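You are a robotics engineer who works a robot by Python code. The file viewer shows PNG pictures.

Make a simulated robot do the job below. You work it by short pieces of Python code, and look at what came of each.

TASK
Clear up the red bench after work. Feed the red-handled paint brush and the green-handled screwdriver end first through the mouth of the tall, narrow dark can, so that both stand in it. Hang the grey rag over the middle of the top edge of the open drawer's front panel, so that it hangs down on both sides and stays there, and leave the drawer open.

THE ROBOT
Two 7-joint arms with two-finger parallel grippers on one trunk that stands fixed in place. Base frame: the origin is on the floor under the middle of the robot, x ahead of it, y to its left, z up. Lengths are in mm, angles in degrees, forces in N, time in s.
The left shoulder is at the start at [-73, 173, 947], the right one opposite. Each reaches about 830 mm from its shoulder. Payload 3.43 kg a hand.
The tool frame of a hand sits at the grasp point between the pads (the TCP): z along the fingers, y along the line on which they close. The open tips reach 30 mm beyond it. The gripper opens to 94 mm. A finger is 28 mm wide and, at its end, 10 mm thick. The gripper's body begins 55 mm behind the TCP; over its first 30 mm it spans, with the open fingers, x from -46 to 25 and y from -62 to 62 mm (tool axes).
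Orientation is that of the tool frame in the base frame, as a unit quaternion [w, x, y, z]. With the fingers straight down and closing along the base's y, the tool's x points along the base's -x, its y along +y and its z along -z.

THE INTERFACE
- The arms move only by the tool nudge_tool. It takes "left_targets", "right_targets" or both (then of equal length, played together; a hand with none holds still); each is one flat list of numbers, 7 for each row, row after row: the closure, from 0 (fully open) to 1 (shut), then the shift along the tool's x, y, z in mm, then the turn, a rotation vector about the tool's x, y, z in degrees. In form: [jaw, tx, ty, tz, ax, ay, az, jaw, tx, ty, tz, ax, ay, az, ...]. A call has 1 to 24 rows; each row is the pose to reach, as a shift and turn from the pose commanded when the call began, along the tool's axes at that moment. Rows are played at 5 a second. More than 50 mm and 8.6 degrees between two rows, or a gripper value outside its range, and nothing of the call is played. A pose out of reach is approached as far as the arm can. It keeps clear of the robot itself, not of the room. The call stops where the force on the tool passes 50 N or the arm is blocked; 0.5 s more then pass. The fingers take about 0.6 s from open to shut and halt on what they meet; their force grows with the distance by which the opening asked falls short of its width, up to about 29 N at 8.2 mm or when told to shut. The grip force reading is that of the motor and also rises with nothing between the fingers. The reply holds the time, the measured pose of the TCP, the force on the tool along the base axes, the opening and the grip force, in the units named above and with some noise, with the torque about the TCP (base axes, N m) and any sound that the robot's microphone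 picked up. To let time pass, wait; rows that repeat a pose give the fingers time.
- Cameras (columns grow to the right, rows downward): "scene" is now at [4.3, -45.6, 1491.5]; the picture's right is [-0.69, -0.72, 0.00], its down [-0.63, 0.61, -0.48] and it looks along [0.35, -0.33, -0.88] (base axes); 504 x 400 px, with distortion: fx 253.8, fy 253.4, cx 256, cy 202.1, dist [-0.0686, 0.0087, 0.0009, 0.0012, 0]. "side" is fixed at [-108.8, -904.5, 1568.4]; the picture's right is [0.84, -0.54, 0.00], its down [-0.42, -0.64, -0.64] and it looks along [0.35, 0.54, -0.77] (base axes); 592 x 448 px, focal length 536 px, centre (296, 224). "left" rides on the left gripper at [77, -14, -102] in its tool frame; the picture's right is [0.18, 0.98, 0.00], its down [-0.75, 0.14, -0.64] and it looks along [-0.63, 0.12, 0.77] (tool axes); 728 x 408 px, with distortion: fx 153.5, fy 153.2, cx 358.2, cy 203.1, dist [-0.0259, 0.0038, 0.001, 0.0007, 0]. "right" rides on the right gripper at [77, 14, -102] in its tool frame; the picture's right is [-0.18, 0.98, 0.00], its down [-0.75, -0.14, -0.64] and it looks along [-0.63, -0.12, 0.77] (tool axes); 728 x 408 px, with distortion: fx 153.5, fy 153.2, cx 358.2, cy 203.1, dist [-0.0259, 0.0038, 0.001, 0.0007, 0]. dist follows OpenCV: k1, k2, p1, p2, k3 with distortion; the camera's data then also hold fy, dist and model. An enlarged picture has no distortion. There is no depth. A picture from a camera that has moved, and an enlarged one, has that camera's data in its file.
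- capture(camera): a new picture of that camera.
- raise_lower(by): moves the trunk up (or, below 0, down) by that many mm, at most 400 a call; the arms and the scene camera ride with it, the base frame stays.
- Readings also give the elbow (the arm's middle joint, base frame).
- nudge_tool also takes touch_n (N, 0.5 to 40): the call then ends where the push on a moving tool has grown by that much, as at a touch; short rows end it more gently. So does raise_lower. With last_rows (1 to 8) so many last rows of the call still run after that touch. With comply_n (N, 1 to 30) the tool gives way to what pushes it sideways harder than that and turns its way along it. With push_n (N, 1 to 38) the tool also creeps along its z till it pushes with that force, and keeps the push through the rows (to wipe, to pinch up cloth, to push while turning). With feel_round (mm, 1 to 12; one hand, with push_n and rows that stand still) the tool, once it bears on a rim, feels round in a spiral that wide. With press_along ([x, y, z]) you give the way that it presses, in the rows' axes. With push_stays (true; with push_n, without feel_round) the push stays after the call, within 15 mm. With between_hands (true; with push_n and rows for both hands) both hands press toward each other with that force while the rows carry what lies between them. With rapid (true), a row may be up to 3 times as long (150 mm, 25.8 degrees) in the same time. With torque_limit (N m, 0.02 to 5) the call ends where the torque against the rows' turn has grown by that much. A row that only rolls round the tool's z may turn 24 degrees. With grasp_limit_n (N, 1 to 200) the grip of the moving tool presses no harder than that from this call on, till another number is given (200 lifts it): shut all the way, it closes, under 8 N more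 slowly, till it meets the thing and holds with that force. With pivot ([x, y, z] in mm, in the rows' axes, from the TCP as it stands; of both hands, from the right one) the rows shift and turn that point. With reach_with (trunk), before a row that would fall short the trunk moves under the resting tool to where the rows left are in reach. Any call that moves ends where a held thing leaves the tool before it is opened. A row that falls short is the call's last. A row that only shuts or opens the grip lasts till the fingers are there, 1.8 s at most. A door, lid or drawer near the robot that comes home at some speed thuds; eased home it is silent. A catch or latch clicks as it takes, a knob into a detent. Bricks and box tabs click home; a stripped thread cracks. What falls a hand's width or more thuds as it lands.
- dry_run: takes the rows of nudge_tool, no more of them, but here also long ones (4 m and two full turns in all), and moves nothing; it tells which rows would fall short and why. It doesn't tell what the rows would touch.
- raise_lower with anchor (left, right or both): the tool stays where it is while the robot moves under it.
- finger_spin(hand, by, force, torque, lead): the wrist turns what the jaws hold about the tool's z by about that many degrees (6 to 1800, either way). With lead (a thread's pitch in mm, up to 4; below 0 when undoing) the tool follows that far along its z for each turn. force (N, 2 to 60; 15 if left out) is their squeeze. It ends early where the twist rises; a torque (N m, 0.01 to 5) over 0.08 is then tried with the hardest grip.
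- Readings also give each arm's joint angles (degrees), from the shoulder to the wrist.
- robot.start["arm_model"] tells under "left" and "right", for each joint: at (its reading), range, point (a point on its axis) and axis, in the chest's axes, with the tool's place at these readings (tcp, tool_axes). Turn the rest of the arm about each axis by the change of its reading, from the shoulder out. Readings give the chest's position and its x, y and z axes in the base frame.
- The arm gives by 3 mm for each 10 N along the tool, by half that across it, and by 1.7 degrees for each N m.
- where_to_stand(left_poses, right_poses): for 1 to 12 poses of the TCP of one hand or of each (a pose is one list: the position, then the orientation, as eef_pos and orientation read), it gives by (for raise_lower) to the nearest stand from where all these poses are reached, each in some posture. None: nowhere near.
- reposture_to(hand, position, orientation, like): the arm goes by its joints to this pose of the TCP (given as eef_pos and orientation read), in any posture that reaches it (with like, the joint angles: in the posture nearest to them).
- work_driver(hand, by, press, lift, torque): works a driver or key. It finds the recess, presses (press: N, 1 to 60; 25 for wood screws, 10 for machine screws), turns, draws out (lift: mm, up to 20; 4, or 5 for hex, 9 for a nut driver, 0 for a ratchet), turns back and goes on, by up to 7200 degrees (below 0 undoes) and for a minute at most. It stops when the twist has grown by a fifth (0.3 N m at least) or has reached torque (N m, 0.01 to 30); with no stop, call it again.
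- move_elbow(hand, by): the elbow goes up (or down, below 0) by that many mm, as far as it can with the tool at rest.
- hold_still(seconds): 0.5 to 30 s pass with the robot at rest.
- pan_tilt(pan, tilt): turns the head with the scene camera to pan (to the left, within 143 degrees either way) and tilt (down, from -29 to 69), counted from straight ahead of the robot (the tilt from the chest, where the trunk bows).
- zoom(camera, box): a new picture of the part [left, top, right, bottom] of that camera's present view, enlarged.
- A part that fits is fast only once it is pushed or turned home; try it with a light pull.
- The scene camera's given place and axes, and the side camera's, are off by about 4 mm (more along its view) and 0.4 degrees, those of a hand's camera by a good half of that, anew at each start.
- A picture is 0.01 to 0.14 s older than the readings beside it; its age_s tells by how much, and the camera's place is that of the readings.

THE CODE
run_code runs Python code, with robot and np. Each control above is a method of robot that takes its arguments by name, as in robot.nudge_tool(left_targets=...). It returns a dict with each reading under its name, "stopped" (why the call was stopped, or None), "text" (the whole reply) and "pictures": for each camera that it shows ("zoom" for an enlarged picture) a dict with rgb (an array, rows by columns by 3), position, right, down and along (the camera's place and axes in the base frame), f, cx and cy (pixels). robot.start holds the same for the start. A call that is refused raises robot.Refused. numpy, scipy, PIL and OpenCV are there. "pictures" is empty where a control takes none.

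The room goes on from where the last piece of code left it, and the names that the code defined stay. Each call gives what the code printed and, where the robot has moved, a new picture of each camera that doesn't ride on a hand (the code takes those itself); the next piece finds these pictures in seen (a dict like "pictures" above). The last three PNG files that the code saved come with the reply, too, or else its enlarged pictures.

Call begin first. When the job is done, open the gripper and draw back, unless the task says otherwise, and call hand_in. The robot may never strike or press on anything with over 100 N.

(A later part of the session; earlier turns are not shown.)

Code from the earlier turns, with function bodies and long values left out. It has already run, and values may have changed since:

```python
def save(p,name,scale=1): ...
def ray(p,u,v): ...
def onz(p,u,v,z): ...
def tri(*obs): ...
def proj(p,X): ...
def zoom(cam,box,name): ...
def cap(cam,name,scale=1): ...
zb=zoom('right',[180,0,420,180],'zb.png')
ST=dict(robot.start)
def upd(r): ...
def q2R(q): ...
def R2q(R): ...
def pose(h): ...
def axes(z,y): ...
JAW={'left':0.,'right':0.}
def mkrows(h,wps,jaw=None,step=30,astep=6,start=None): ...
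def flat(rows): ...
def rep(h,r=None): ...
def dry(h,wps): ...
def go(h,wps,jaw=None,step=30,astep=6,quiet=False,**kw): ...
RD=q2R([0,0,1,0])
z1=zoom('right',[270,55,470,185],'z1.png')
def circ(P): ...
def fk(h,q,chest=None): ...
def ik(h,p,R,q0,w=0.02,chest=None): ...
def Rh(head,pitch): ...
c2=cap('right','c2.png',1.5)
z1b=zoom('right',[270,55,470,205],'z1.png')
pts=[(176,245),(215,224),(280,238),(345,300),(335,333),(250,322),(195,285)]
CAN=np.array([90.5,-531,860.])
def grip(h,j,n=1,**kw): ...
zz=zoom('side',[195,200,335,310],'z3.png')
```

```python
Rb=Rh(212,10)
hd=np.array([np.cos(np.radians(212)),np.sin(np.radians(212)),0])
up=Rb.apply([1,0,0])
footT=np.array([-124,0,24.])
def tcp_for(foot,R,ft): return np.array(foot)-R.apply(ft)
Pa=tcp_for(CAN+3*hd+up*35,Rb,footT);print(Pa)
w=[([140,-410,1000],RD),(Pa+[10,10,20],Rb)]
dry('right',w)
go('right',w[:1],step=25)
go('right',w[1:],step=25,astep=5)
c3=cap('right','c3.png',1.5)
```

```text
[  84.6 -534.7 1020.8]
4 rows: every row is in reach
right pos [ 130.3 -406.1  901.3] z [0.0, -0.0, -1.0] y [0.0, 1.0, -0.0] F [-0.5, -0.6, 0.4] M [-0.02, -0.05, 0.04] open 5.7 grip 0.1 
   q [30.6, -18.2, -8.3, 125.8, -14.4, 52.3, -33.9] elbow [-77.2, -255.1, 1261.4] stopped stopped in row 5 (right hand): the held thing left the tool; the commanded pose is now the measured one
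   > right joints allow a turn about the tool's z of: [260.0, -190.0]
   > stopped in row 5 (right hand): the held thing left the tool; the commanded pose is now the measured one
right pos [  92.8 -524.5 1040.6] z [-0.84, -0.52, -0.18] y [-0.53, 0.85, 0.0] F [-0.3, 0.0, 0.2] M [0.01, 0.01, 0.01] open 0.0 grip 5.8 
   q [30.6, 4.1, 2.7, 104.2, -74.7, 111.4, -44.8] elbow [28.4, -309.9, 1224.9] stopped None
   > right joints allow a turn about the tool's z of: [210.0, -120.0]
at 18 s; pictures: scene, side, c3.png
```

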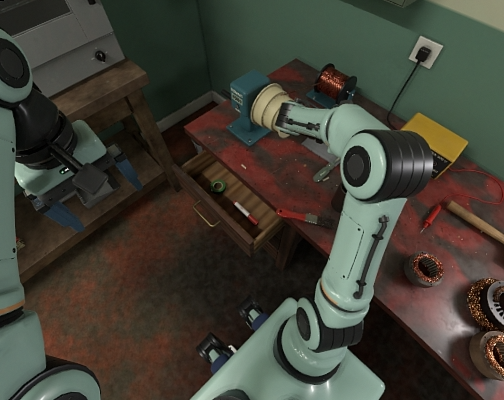

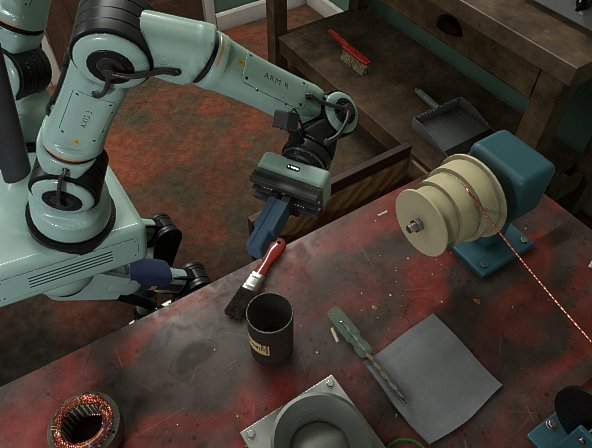

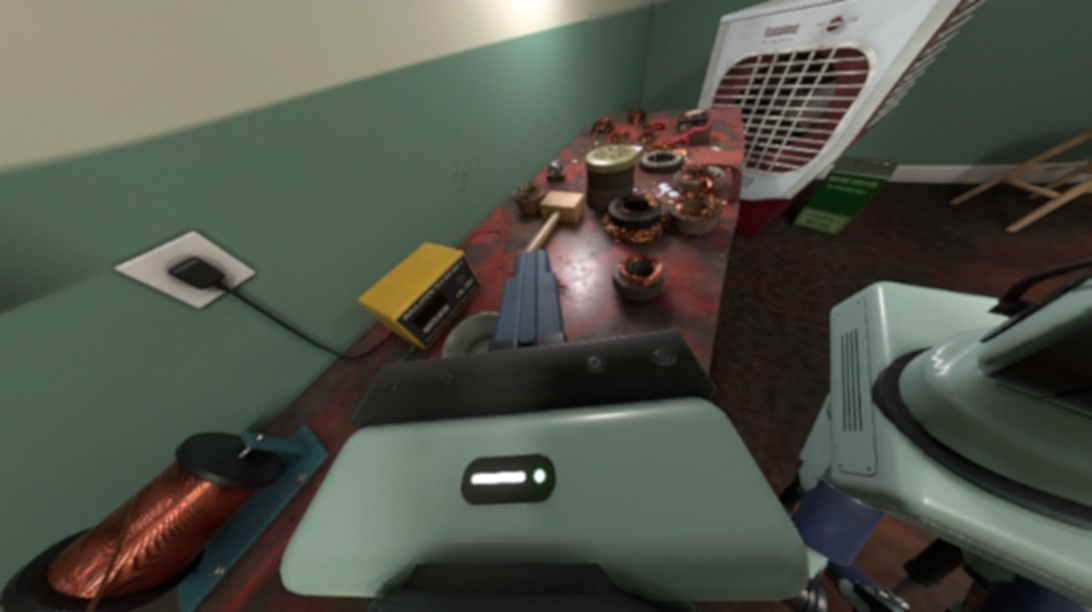

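```python
class Stop(Exception): pass
_go=go
def go(h,wps,*a,ok=False,**kw):
    r=_go(h,wps,*a,**kw)
    if r['stopped'] and not ok and 'touch_n' not in kw: raise Stop(r['stopped'])
    return r
go('right',[([140,-410,1000],RD)],jaw=0.3,step=25,astep=5)
go('right',[([140,-400,920],RD)],step=25)
c4=cap('right','c4.png',1.5)
z1=zoom('right',[270,55,470,205],'z1.png')
z3=zoom('side',[195,220,335,335],'z3.png')
```

```text
right pos [ 140.1 -410.   999.3] z [-0.0, -0.0, -1.0] y [-0.01, 1.0, -0.0] F [-0.3, 0.2, 0.3] M [0.02, 0.02, -0.01] open 66.0 grip 0.0 
   q [29.4, -22.5, -4.3, 111.0, -13.1, 72.2, -33.7] elbow [-100.9, -241.5, 1263.6] stopped None
   > right joints allow a turn about the tool's z of: [260.0, -190.0]
right pos [ 138.5 -398.9  921.6] z [-0.01, 0.0, -1.0] y [0.0, 1.0, -0.0] F [0.9, 0.0, 0.2] M [0.0, 0.0, 0.03] open 66.0 grip 0.1 
   q [29.7, -19.1, -5.9, 123.2, -14.5, 56.7, -31.3] elbow [-82.0, -253.6, 1259.4] stopped None
   > right joints allow a turn about the tool's z of: [260.0, -200.0]
at 23 s; pictures: scene, side, c4.png, z1.png, z3.png
```

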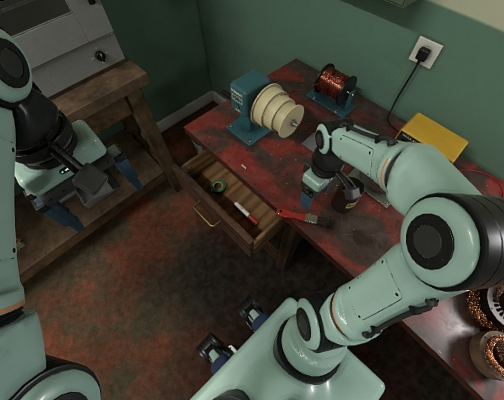

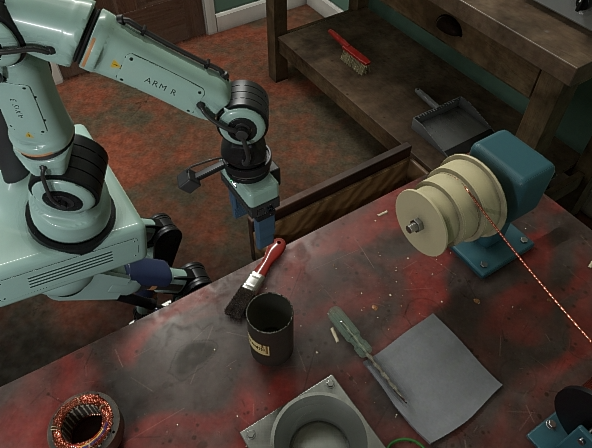

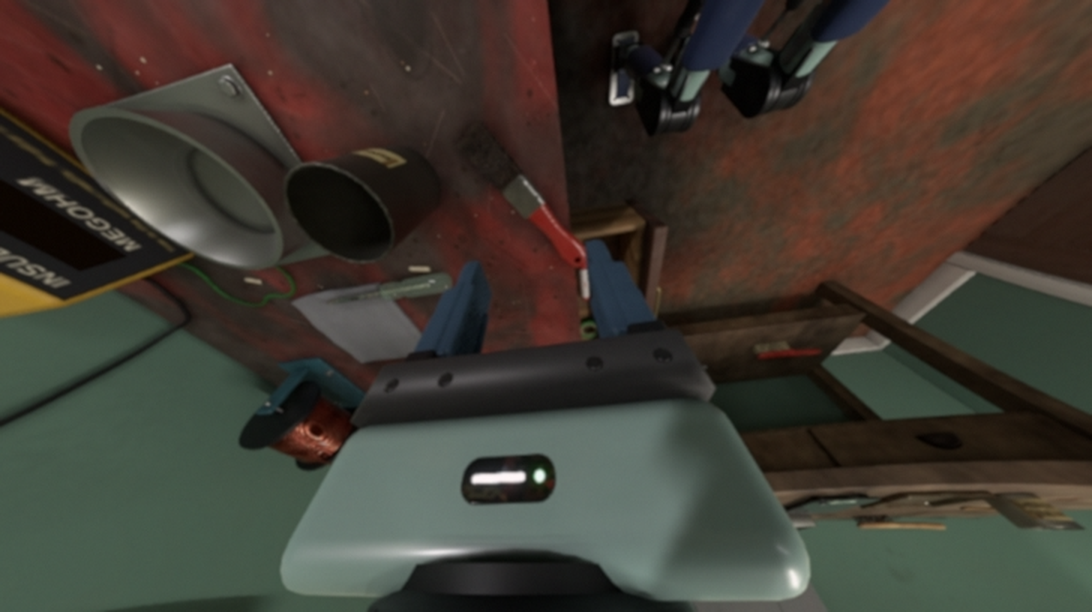

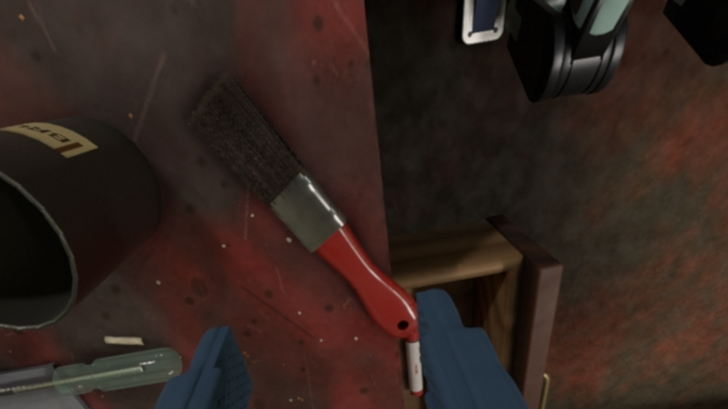

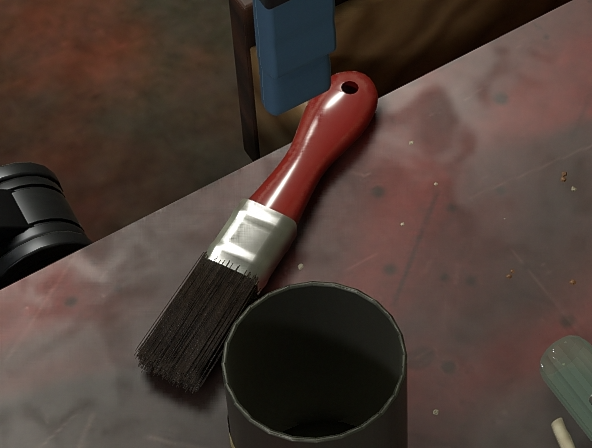

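```python
print('hole',tri((z1,403,325),(z3,349,87)))
print('ferr h',tri((z1,311,251),(z3,297,224)),tri((z1,346,222),(z3,249,200)))
print('ferr b',tri((z1,271,205),(z3,258,280)),tri((z1,300,173),(z3,207,256)))
print('br',onz(z1,190,122,758),onz(z1,226,74,758))
# earlier lifted picture: where was the hole
for z in (805,811,815): print(z,onz(zz,444,148,z))
a=zoom('side',[225,255,290,305],'a.png')
b=zoom('right',[290,140,440,240],'b.png')
c=zoom('side',[225,190,305,255],'c.png')
```

```text
hole (array([ 205.8, -361.5,  771. ]), [1.5, 1.5])
ferr h (array([ 145.3, -413.8,  765.7]), [1.5, 1.5]) (array([ 133.3, -389.2,  764.1]), [1.0, 1.0])
ferr b (array([ 114.6, -430.9,  766. ]), [1.5, 1.5]) (array([ 100.7, -409.6,  770.1]), [1.8, 1.8])
br [  69.4 -464.1  758. ] [  53.9 -437.7  758. ]
805 [ 233.1 -396.3  805. ]
811 [ 230.4 -400.3  811. ]
815 [ 228.6 -403.   815. ]
at 23 s; pictures: a.png, b.png, c.png
```

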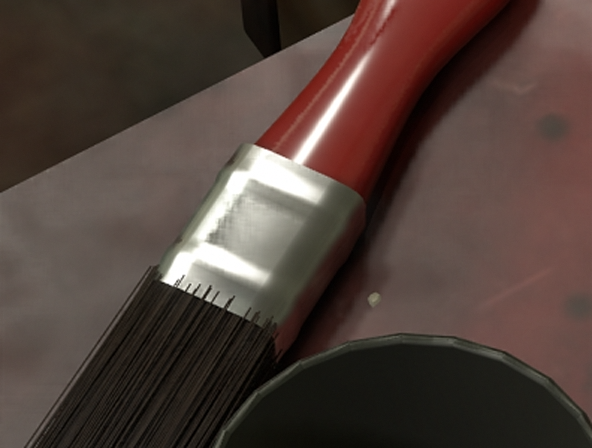

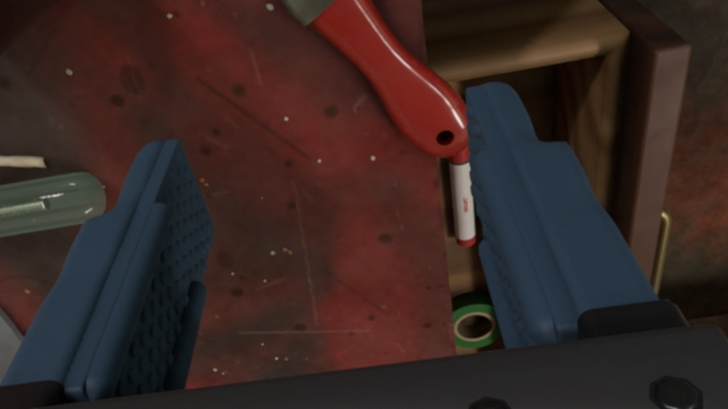

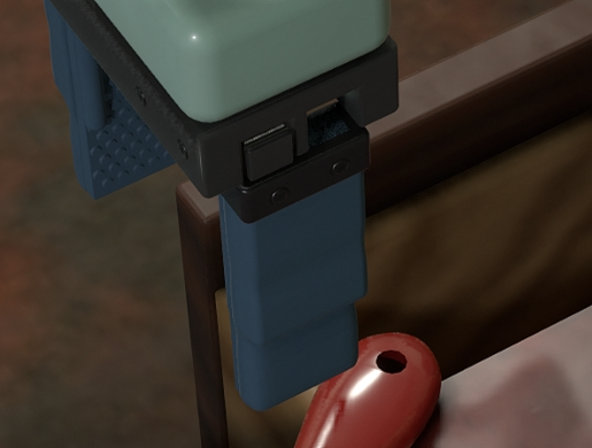

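```python
Rg=Rh(211,90)
go('right',[([123,-411,880],Rg),([123,-411,815],Rg)],jaw=0.45,step=20)
z1c=zoom('right',[290,80,430,240],'z1.png')
c5=cap('right','c5.png',1.5)
```

```text
right pos [ 125.3 -410.6  812.4] z [0.01, 0.0, -1.0] y [-0.52, 0.86, -0.0] F [0.0, -0.2, 0.1] M [0.0, 0.01, -0.01] open 52.0 grip 0.1 
   q [24.1, -7.0, -20.4, 132.1, -15.9, 33.8, -66.2] elbow [-31.3, -293.9, 1243.1] stopped None
   > right joints allow a turn about the tool's z of: [250.0, -110.0]
at 26 s; pictures: scene, side, z1.png, c5.png
```

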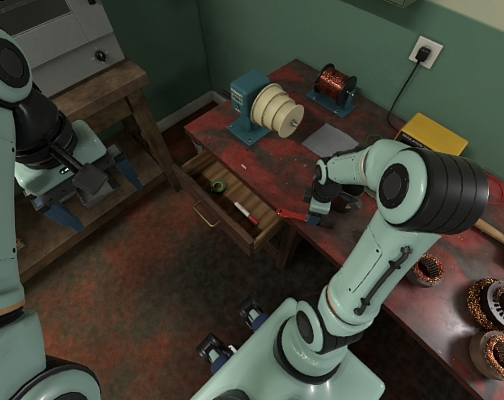

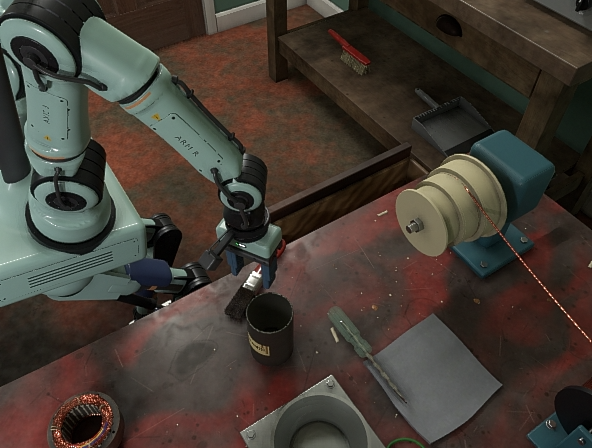

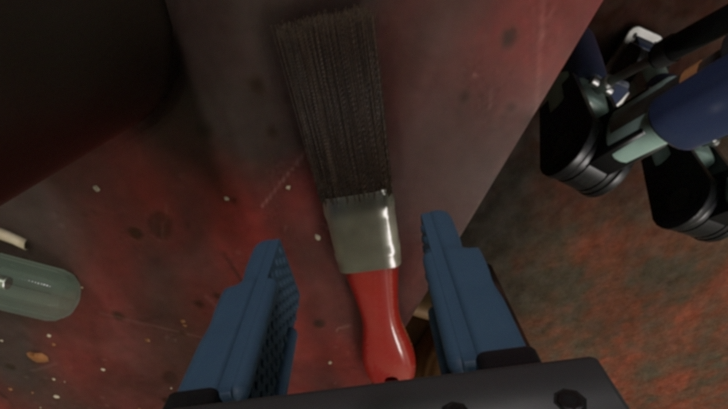

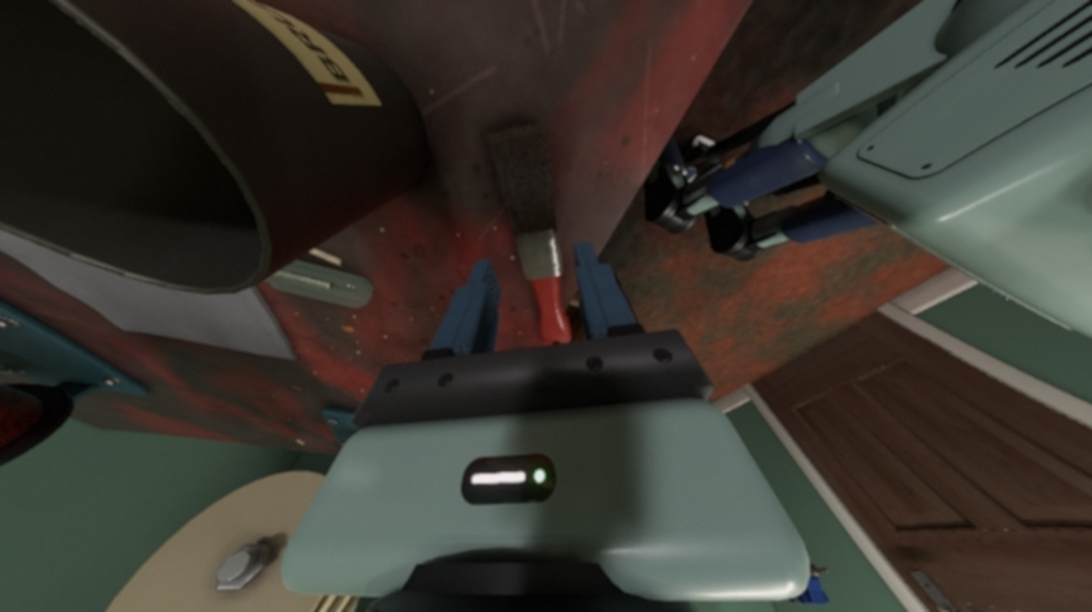

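```python
p,R=pose('right')
cs={}
for nm,uv,uv0 in (('h1',(341,273),(311,251)),('h2',(401,266),(346,222)),('b1',(323,201),(271,205)),('b2',(393,193),(300,173))):
    X=onz(z1c,*uv,760);cs[nm]=X;print(nm,X,R.inv().apply(X-p),tri((z1c,*uv),(z1,*uv0)))
for nm,uv in (('e1',(274,27)),('e2',(372,8)),('hole',(392,381))):
    X=onz(z1c,*uv,760);print(nm,X,R.inv().apply(X-p))
FC=np.mean(list(cs.values()),0);print(FC)
```

```text
h1 [ 151.9 -411.3  760. ] [-22.  -14.2  52.6] (array([ 145.3, -413.2,  770.3]), [0.2, 0.2])
h2 [ 138.  -385.8  760. ] [-23.3  14.8  52.5] (array([ 132.8, -389. ,  769.3]), [0.1, 0.1])
b1 [ 120.  -430.1  760. ] [ 15.1 -13.8  52.3] (array([ 115.5, -430.6,  769.8]), [0.2, 0.2])
b2 [ 106.4 -403.9  760. ] [13.1 15.7 52.3] (array([ 100.3, -408.6,  778.9]), [0.9, 0.9])
e1 [  69.2 -462.2  760. ] [ 75.2 -14.9  51.9]
e2 [  53.6 -434.3  760. ] [74.  17.  51.8]
hole [ 216.7 -356.   760. ] [-106.    -0.5   53.2]
[ 129.1 -407.8  760. ]
at 26 s; pictures: none, as the robot has not moved
```

```python
go('right',[([128,-408.5,792],Rg)],step=10,quiet=True)
robot.hold_still(seconds=0.5)
p,R=pose('right');print(p)
go('right',[([128,-408.5,774],Rg)],step=2,touch_n=3)
z1d=zoom('right',[290,100,430,240],'z1.png')
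```

```text
[ 127.1 -409.3  794.5]
right pos [ 129.5 -408.6  779.8] z [-0.0, -0.0, -1.0] y [-0.51, 0.86, 0.0] F [-0.5, -0.9, 0.9] M [-0.02, -0.03, -0.02] open 52.0 grip 0.0 
   q [24.3, -0.9, -20.9, 132.9, -15.3, 27.3, -65.5] elbow [0.2, -308.0, 1233.4] stopped stopped in row 10 (right hand): the force on the tool changed by as much as was asked; the commanded pose now lies on the row's line, as far along as the tool got
   > right joints allow a turn about the tool's z of: [230.0, -100.0]
   > stopped in row 10 (right hand): the force on the tool changed by as much as was asked; the commanded pose now lies on the row's line, as far along as the tool got
at 30 s; pictures: scene, side, z1.png
```

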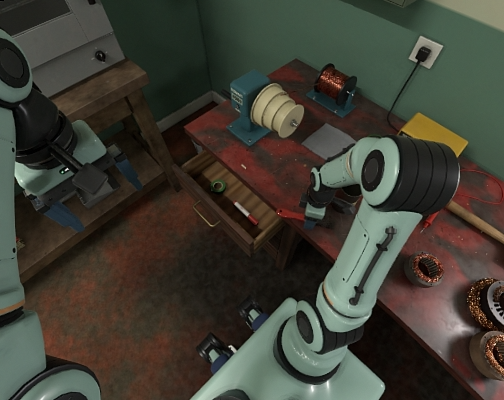

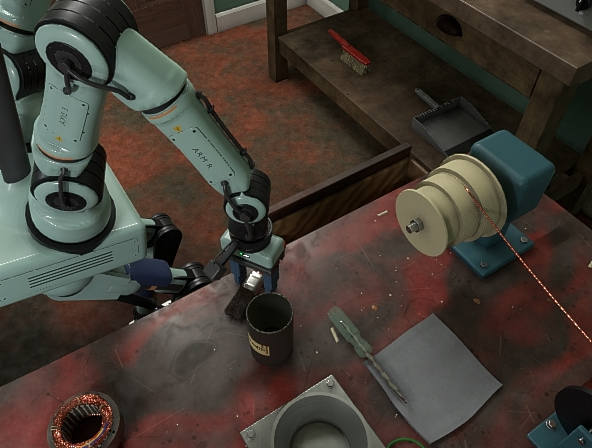

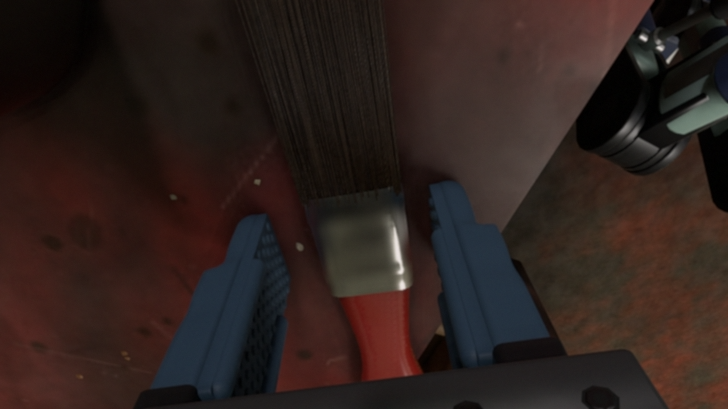

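```python
print(tri((z1d,333,297),(z1c,341,273)),tri((z1d,412,287),(z1c,401,266)),tri((z1d,305,202),(z1c,323,201)))
grip('right',0.62,2,grasp_limit_n=200)
grip('right',1.0,3)
g0=zoom('right',[290,80,430,240],'g0.png')
r=upd(robot.nudge_tool(right_targets=flat([[1,0,0,-3*i,0,0,0] for i in range(1,5)])));rep('right',r)
g1=zoom('right',[290,80,430,240],'g1.png')
r=upd(robot.hold_still(seconds=6));rep('right',r)
g2=zoom('right',[290,80,430,240],'g2.png')
```

```text
(array([ 148.2, -411.7,  765.5]), [0.5, 0.5]) (array([ 135.1, -387.5,  765.1]), [0.0, 0.0]) (array([ 120.9, -429.7,  758. ]), [0.3, 0.3])
right pos [ 129.4 -408.5  779.8] z [-0.0, -0.0, -1.0] y [-0.51, 0.86, 0.0] F [-1.2, -0.4, 0.4] M [-0.02, 0.0, 0.0] open 36.2 grip 0.1 
   q [24.3, -0.9, -20.9, 132.9, -15.3, 27.3, -65.5] elbow [0.2, -308.0, 1233.4] stopped None
   > right joints allow a turn about the tool's z of: [230.0, -100.0]
right pos [ 129.4 -408.6  780.1] z [-0.0, -0.0, -1.0] y [-0.51, 0.86, 0.0] F [0.1, -0.3, 1.5] M [-0.01, 0.01, 0.03] open 28.5 grip 28.8 
   q [24.3, -0.9, -20.9, 132.9, -15.3, 27.4, -65.5] elbow [-2.5, -306.8, 1234.1] stopped None
   > right joints allow a turn about the tool's z of: [230.0, -100.0]
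right pos [ 129.  -409.   791.3] z [-0.0, -0.0, -1.0] y [-0.51, 0.86, 0.0] F [-0.8, -0.3, -0.8] M [-0.05, 0.04, -0.02] open 28.5 grip 28.8 
   q [24.1, -3.0, -20.5, 132.7, -16.1, 29.7, -64.7] elbow [-11.1, -302.6, 1236.4] stopped None
   > right joints allow a turn about the tool's z of: [240.0, -110.0]
right pos [ 129.1 -409.1  791.3] z [-0.0, -0.0, -1.0] y [-0.51, 0.86, 0.0] F [0.1, 0.8, -0.7] M [-0.02, 0.02, 0.01] open 28.5 grip 28.6 
   q [24.1, -3.0, -20.5, 132.7, -16.1, 29.7, -64.7] elbow [-11.1, -302.6, 1236.4] stopped None
at 39 s; pictures: scene, side, g0.png, g1.png, g2.png
```

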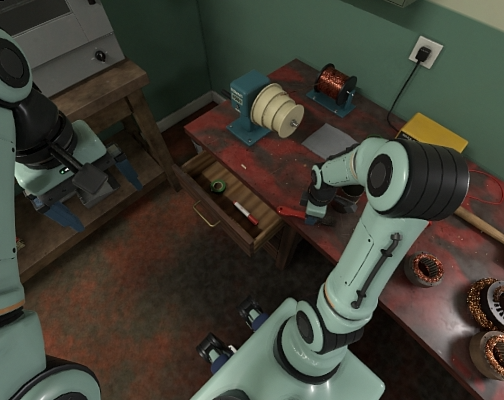

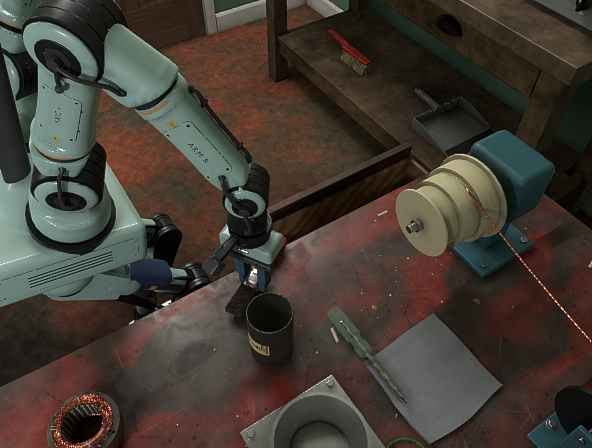

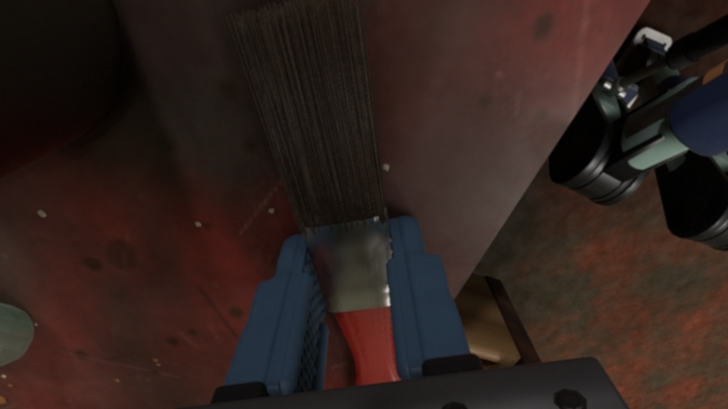

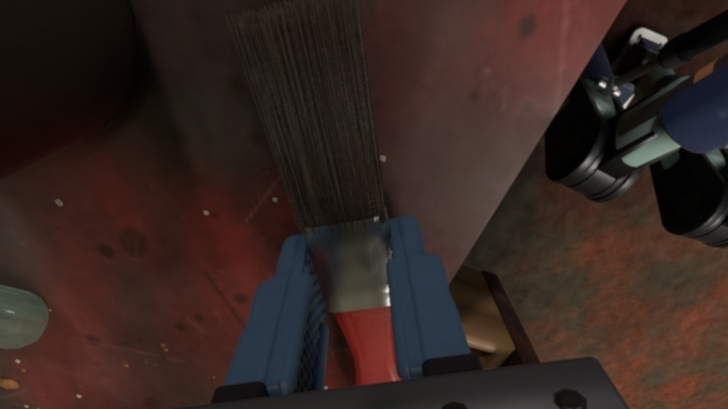

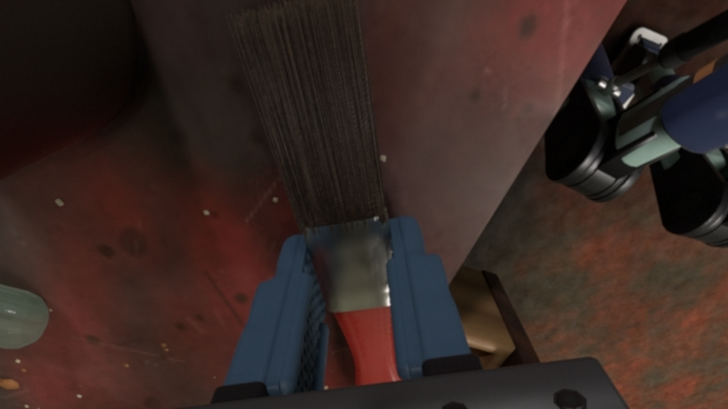

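```python
go('right',[([160,-425,850],Rg)],step=6)
g1=zoom('right',[290,80,430,240],'g1.png')
go('right',[([180,-470,950],Rg)],step=8)
g2=zoom('right',[290,80,430,240],'g2.png')
```

```text
right pos [ 159.6 -425.8  850.9] z [0.0, 0.0, -1.0] y [-0.51, 0.86, 0.0] F [0.8, -0.5, -0.8] M [0.0, 0.0, 0.03] open 28.5 grip 29.4 
   q [21.9, -7.1, -18.1, 122.6, -14.6, 44.2, -64.3] elbow [-30.4, -290.7, 1243.5] stopped None
   > right joints allow a turn about the tool's z of: [240.0, -110.0]
right pos [ 180.8 -469.4  950.5] z [0.0, 0.0, -1.0] y [-0.52, 0.86, 0.0] F [-0.2, -0.5, 0.3] M [-0.03, 0.0, -0.01] open 28.5 grip 29.2 
   q [20.9, -8.9, -18.0, 103.0, -12.6, 65.3, -69.0] elbow [-37.2, -287.8, 1247.1] stopped None
   > right joints allow a turn about the tool's z of: [240.0, -110.0]
at 45 s; pictures: scene, side, g1.png, g2.png
```

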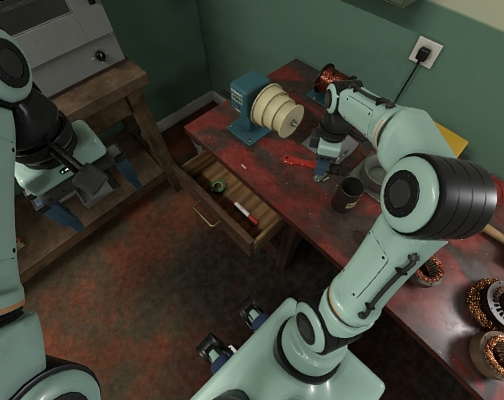

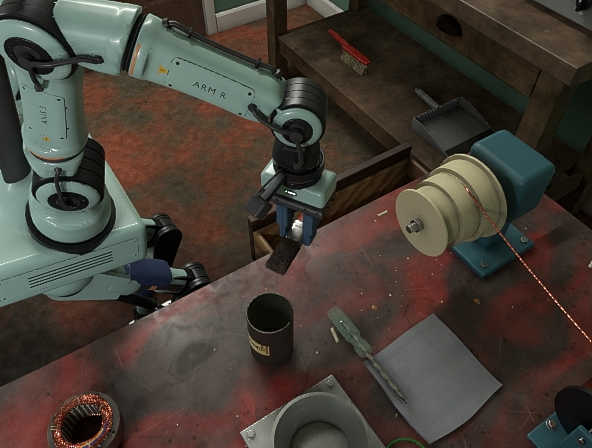

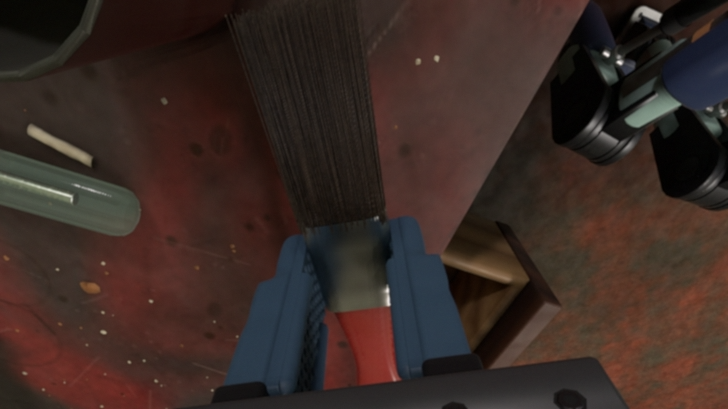

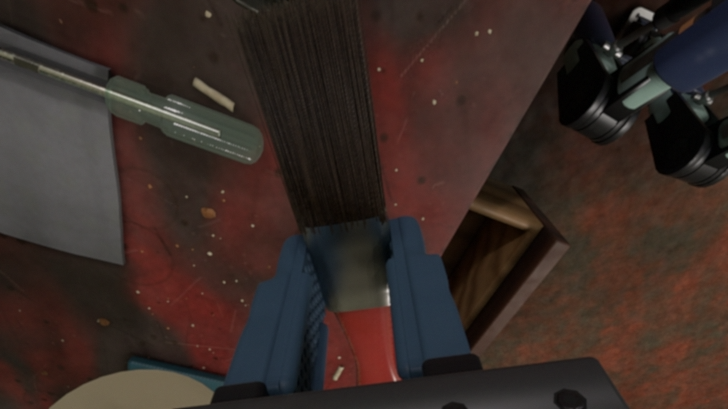

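```python
footT=np.array([-111,0,22.])
Rb=Rh(211,10);up=Rb.apply([1,0,0]);hd=np.array([np.cos(np.radians(211)),np.sin(np.radians(211)),0])
Pa=tcp_for(CAN+2*hd+up*30,Rb,footT);print(Pa)
go('right',[([150,-495,1010],Rh(211,55))],step=8,astep=3)
go('right',[(Pa,Rb)],step=8,astep=2.5)
g2=zoom('right',[290,80,430,240],'g2.png')
z3=zoom('side',[180,180,380,370],'z3.png')
robot.pan_tilt(pan=-65,tilt=55)
z2=zoom('scene',[190,130,330,250],'z2.png')
```

```text
[  86.4 -533.5 1002.7]
right pos [ 150.1 -495.6 1009.3] z [-0.49, -0.3, -0.82] y [-0.52, 0.86, -0.0] F [-0.2, 0.6, 0.4] M [-0.02, -0.02, -0.01] open 28.5 grip 29.4 
   q [19.4, -3.4, -7.9, 94.2, -43.2, 91.2, -53.2] elbow [-4.3, -297.6, 1240.3] stopped None
   > right joints allow a turn about the tool's z of: [220.0, -120.0]
right pos [  85.5 -532.1 1003.4] z [-0.84, -0.51, -0.18] y [-0.52, 0.86, 0.01] F [0.6, 0.1, -0.2] M [0.0, 0.02, 0.02] open 28.5 grip 28.9 
   q [21.3, 7.5, -10.8, 106.4, -72.8, 105.8, -40.6] elbow [42.2, -312.2, 1214.3] stopped None
   > right joints allow a turn about the tool's z of: [210.0, -130.0]
at 53 s; pictures: scene, side, g2.png, z3.png, z2.png
```

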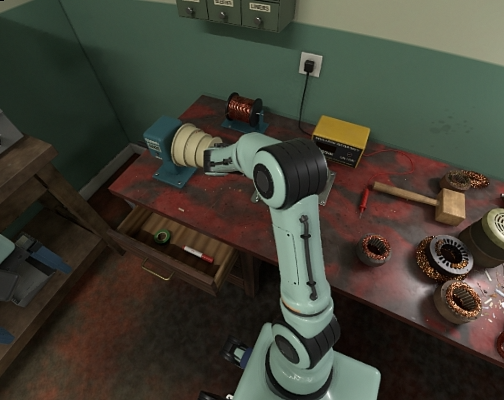

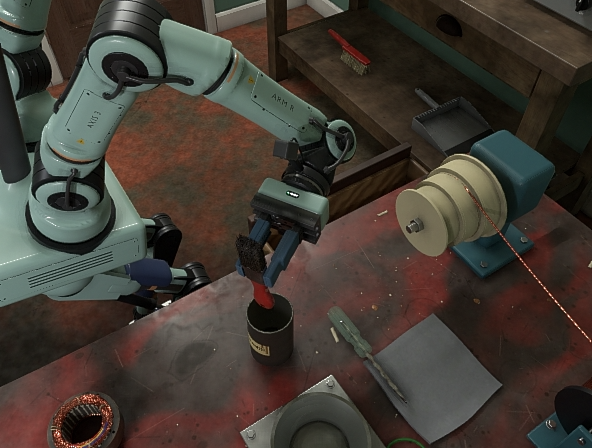

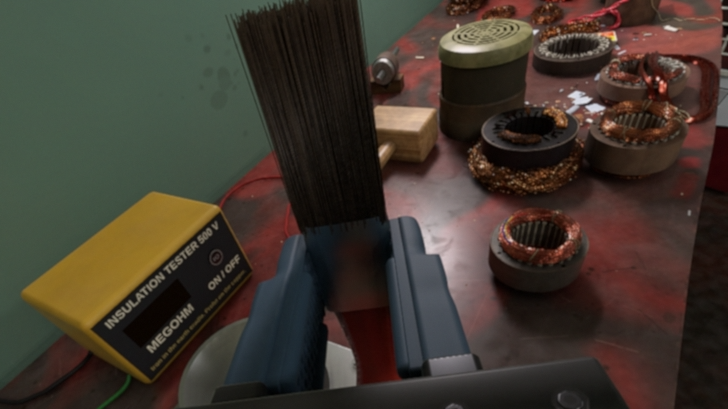

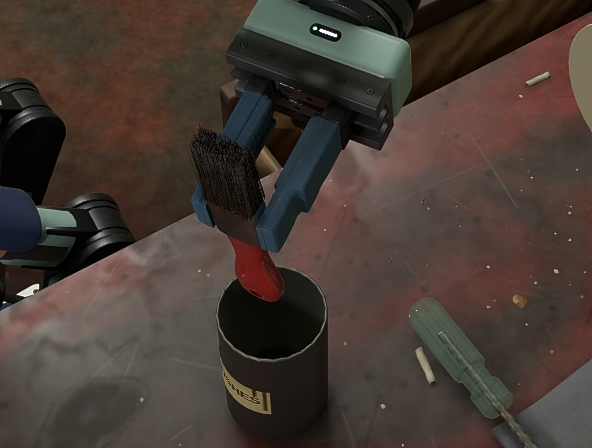

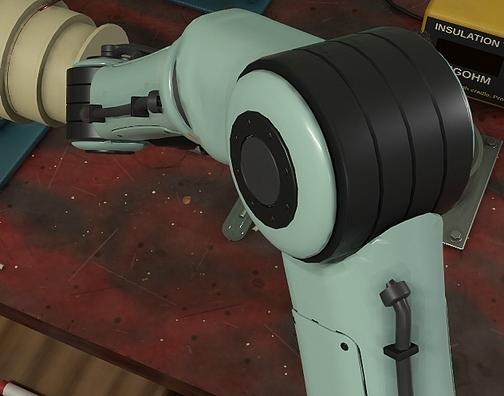

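```python
p,R=pose('right');print(proj(z3,p+R.apply(footT)),proj(z3,CAN),proj(z3,p+R.apply([0,0,30])))
go('right',[(tcp_for(CAN+2*hd-up*30,Rb,footT),Rb)],step=5,touch_n=3)
z3=zoom('side',[200,220,360,370],'z3a.png')
if not ST['stopped']:
    go('right',[(tcp_for(CAN+2*hd-up*88,Rb,footT),Rb)],step=4,touch_n=3)
    z3=zoom('side',[200,220,360,370],'z3.png')
print(fk('right',ST['right_joint angles'])[2])
```

```text
[267.3 292.1] [277.2 310.3] [236.6 227.2]
right pos [  96.4 -529.   945.4] z [-0.85, -0.51, -0.17] y [-0.51, 0.86, -0.0] F [0.1, -0.5, -0.6] M [0.04, -0.01, -0.02] open 28.5 grip 28.7 
   q [22.2, 15.7, -11.3, 106.8, -70.1, 102.2, -32.4] elbow [79.5, -325.8, 1188.0] stopped None
   > right joints allow a turn about the tool's z of: [200.0, -140.0]
right pos [ 104.5 -523.9  885.6] z [-0.85, -0.5, -0.17] y [-0.51, 0.86, -0.0] F [0.2, 0.4, -0.9] M [0.02, 0.03, 0.03] open 28.5 grip 29.0 
   q [23.1, 24.2, -11.4, 106.3, -67.8, 98.1, -25.4] elbow [113.6, -336.4, 1157.0] stopped None
   > right joints allow a turn about the tool's z of: [200.0, -150.0]
[[ -98.9 -119.   799.9]
 [ -73.  -173.2  946.2]
 [ -23.6 -218.1 1016.2]
 [ 114.4 -335.7 1155.3]
 [ 182.6 -375.8 1091.5]
 [ 277.  -419.9  918. ]
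 [ 217.8 -455.2  906.2]]
at 60 s; pictures: scene, side, z3a.png, z3.png
```

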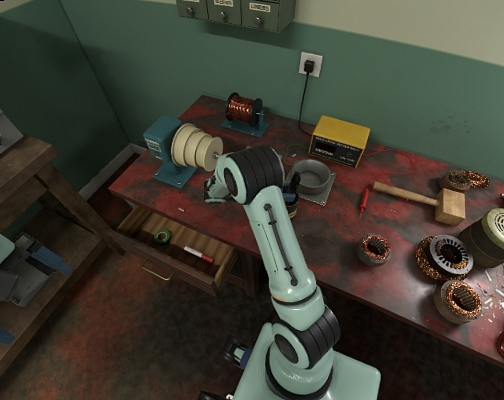

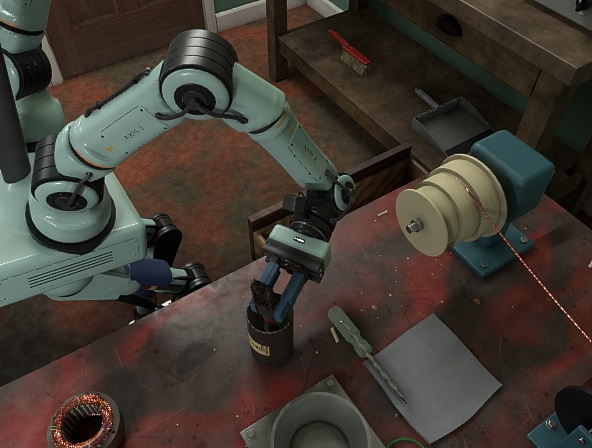

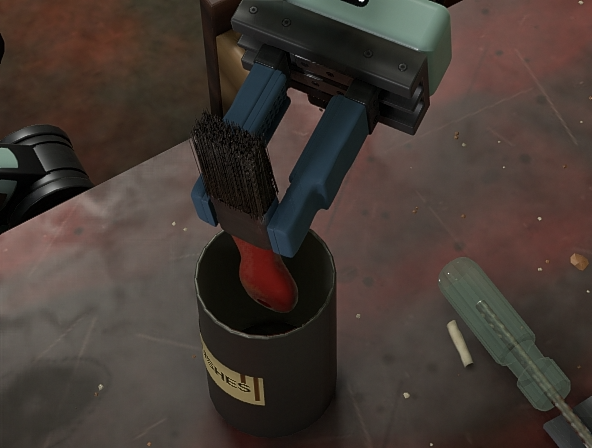

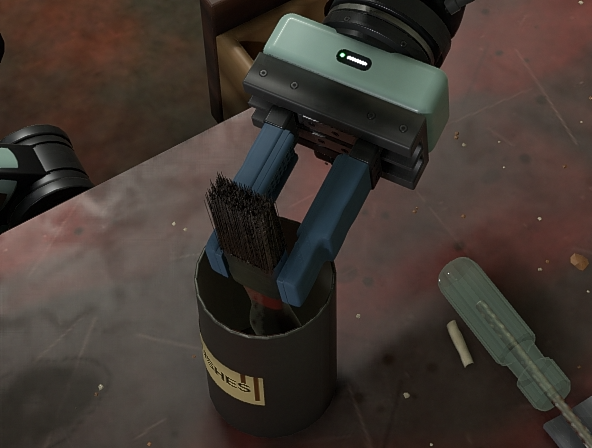

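```python
p,R=pose('right')
go('right',[(p-up*6,Rb)],step=1.5,touch_n=2)
r=upd(robot.nudge_tool(right_targets=flat([[j,0,0,0,0,0,0] for j in (0.75,0.72,0.70,0.68,0.66,0.64,0.62,0.6,0.6,0.6)])));JAW['right']=0.6;rep('right',r)
z3=zoom('side',[200,220,360,370],'z3a.png')
```

```text
right pos [ 105.3 -522.5  879.2] z [-0.84, -0.51, -0.17] y [-0.52, 0.85, -0.0] F [-1.0, -0.1, 0.1] M [0.0, 0.0, -0.05] open 28.5 grip 29.3 
   q [23.1, 24.7, -11.3, 106.6, -67.8, 97.4, -24.8] elbow [116.9, -334.3, 1151.7] stopped None
   > right joints allow a turn about the tool's z of: [200.0, -150.0]
right pos [ 105.4 -522.5  878.9] z [-0.84, -0.51, -0.18] y [-0.52, 0.85, -0.0] F [0.1, -0.2, 0.3] M [-0.01, 0.02, 0.01] open 37.2 grip 0.0 
   q [23.1, 24.7, -11.3, 106.5, -67.8, 97.3, -24.8] elbow [116.9, -334.3, 1151.7] stopped None
   > right joints allow a turn about the tool's z of: [200.0, -150.0]
at 64 s; pictures: scene, side, z3a.png
```

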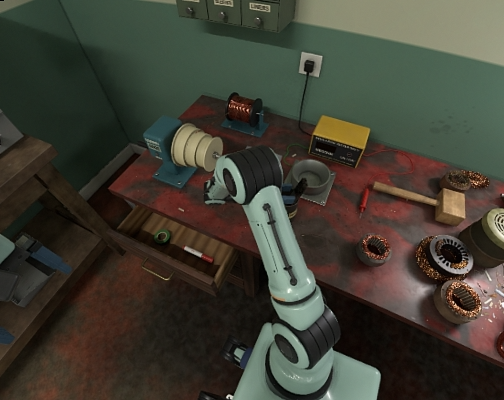

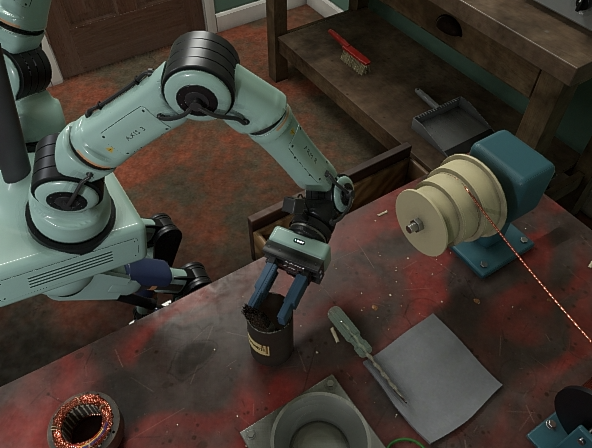

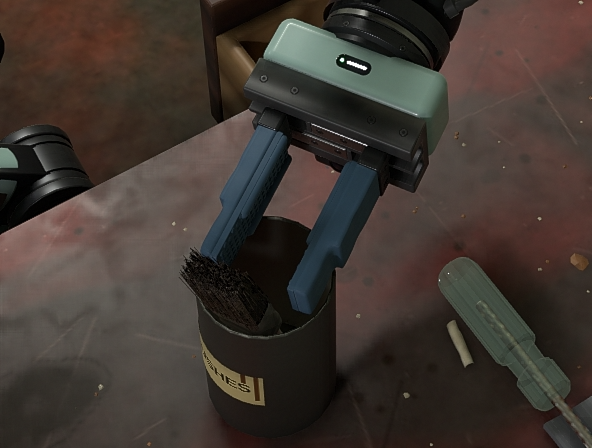

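```python
p,R=pose('right')
go('right',[(p+up*15-R.apply([0,0,25]),Rb),([130,-505,1000],Rb)],step=12)
go('right',[([150,-520,1010],RD)],step=12,astep=5,jaw=0.3)
c6=cap('right','c6.png',1.5)
z1=zoom('right',[270,45,430,195],'z1.png')
z3=zoom('side',[200,250,420,420],'z3.png')
```

```text
right pos [ 128.6 -504.5 1001.5] z [-0.85, -0.5, -0.17] y [-0.51, 0.86, -0.0] F [-0.4, 0.0, 0.7] M [-0.02, 0.01, -0.05] open 37.2 grip 0.1 
   q [16.1, 11.9, -9.8, 101.7, -69.1, 111.5, -38.7] elbow [69.5, -310.0, 1207.8] stopped None
   > right joints allow a turn about the tool's z of: [210.0, -130.0]
right pos [ 149.4 -520.6 1008. ] z [0.0, 0.0, -1.0] y [0.0, 1.0, 0.0] F [0.0, -0.5, -0.3] M [0.0, 0.02, 0.02] open 65.5 grip 0.1 
   q [26.7, -8.1, -21.4, 89.2, -8.5, 76.8, -49.9] elbow [-38.5, -287.2, 1246.2] stopped None
   > right joints allow a turn about the tool's z of: [220.0, -120.0]
at 71 s; pictures: scene, side, c6.png, z1.png, z3.png
```

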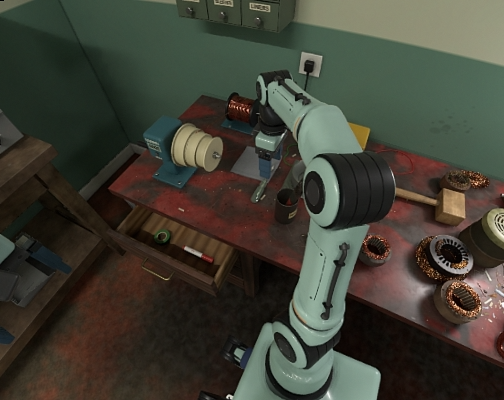

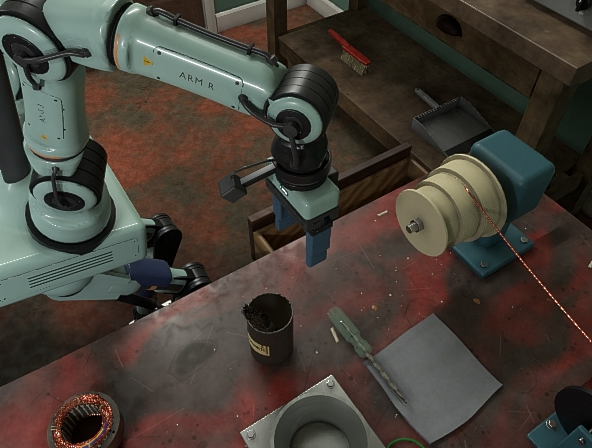

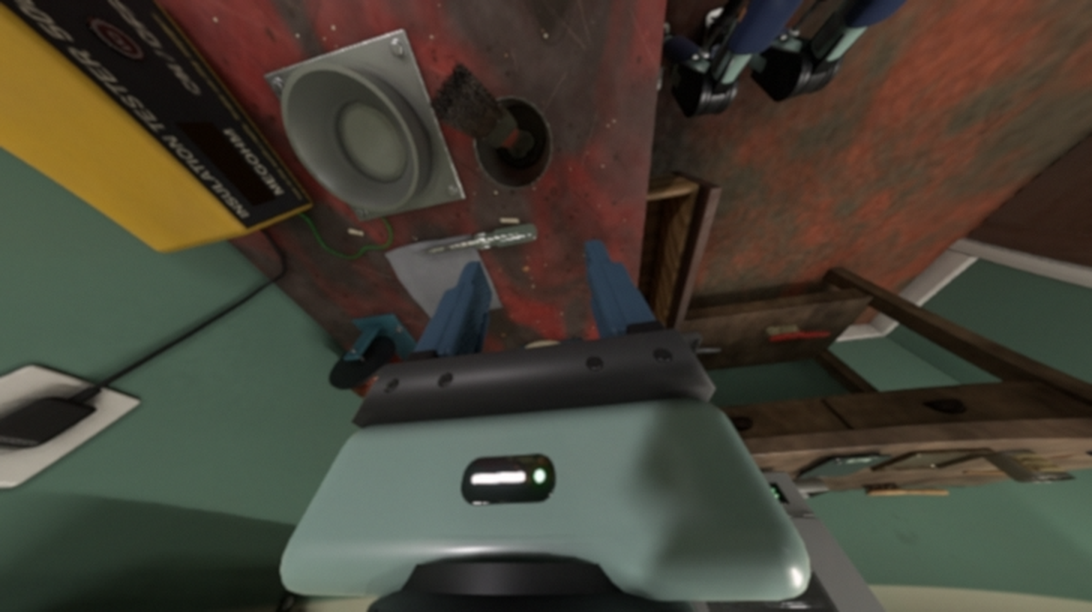

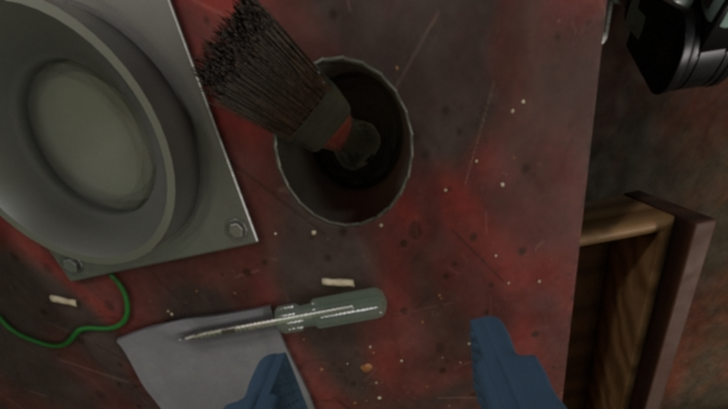

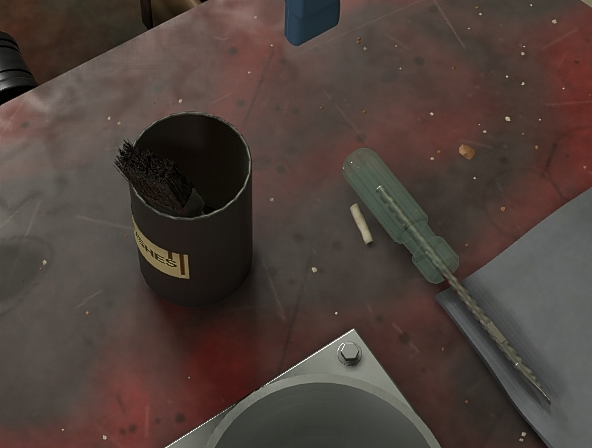

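```python
print('foot',onz(z1,357,150,762),onz(z1,364,160,757),'bristle top',tri((z1,222,42),(z3,124,154)))
print('rim',circ([onz(z1,u,v,860) for u,v in [(413,145),(345,224),(275,150),(345,57),(395,90),(395,200),(295,198)]]))
Rs=Rh(90,90)
go('right',[([212,-585,1000],Rs)],step=20,astep=6)
go('right',[([212,-590,850],Rs)],step=15,jaw=0.5)
c7=cap('right','c7.png',1.5)
s1=zoom('right',[290,90,430,230],'z1.png')
```

```text
foot [  99.5 -533.   762. ] [ 106.7 -529.7  757. ] bristle top (array([  45.6, -551.5,  940.2]), [6.5, 6.5])
rim (array([  90.5, -532.5]), np.float64(35.25672194267066))
right pos [ 213.  -585.7  999.7] z [0.0, 0.0, -1.0] y [1.0, 0.0, 0.0] F [0.1, 0.4, 0.0] M [0.0, 0.02, 0.0] open 65.5 grip 0.0 
   q [30.3, 10.9, -25.8, 64.0, 1.9, 84.0, 33.5] elbow [43.5, -334.2, 1201.3] stopped None
   > right joints allow a turn about the tool's z of: [140.0, -210.0]
right pos [ 210.7 -589.3  849.2] z [0.0, 0.0, -1.0] y [1.0, 0.0, 0.0] F [0.4, -0.1, -0.1] M [-0.01, -0.01, 0.04] open 47.4 grip 0.1 
   q [33.1, 18.0, -25.5, 81.9, 6.1, 59.6, 29.9] elbow [68.9, -354.4, 1175.3] stopped None
   > right joints allow a turn about the tool's z of: [170.0, -210.0]
at 77 s; pictures: scene, side, c7.png, z1.png
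```

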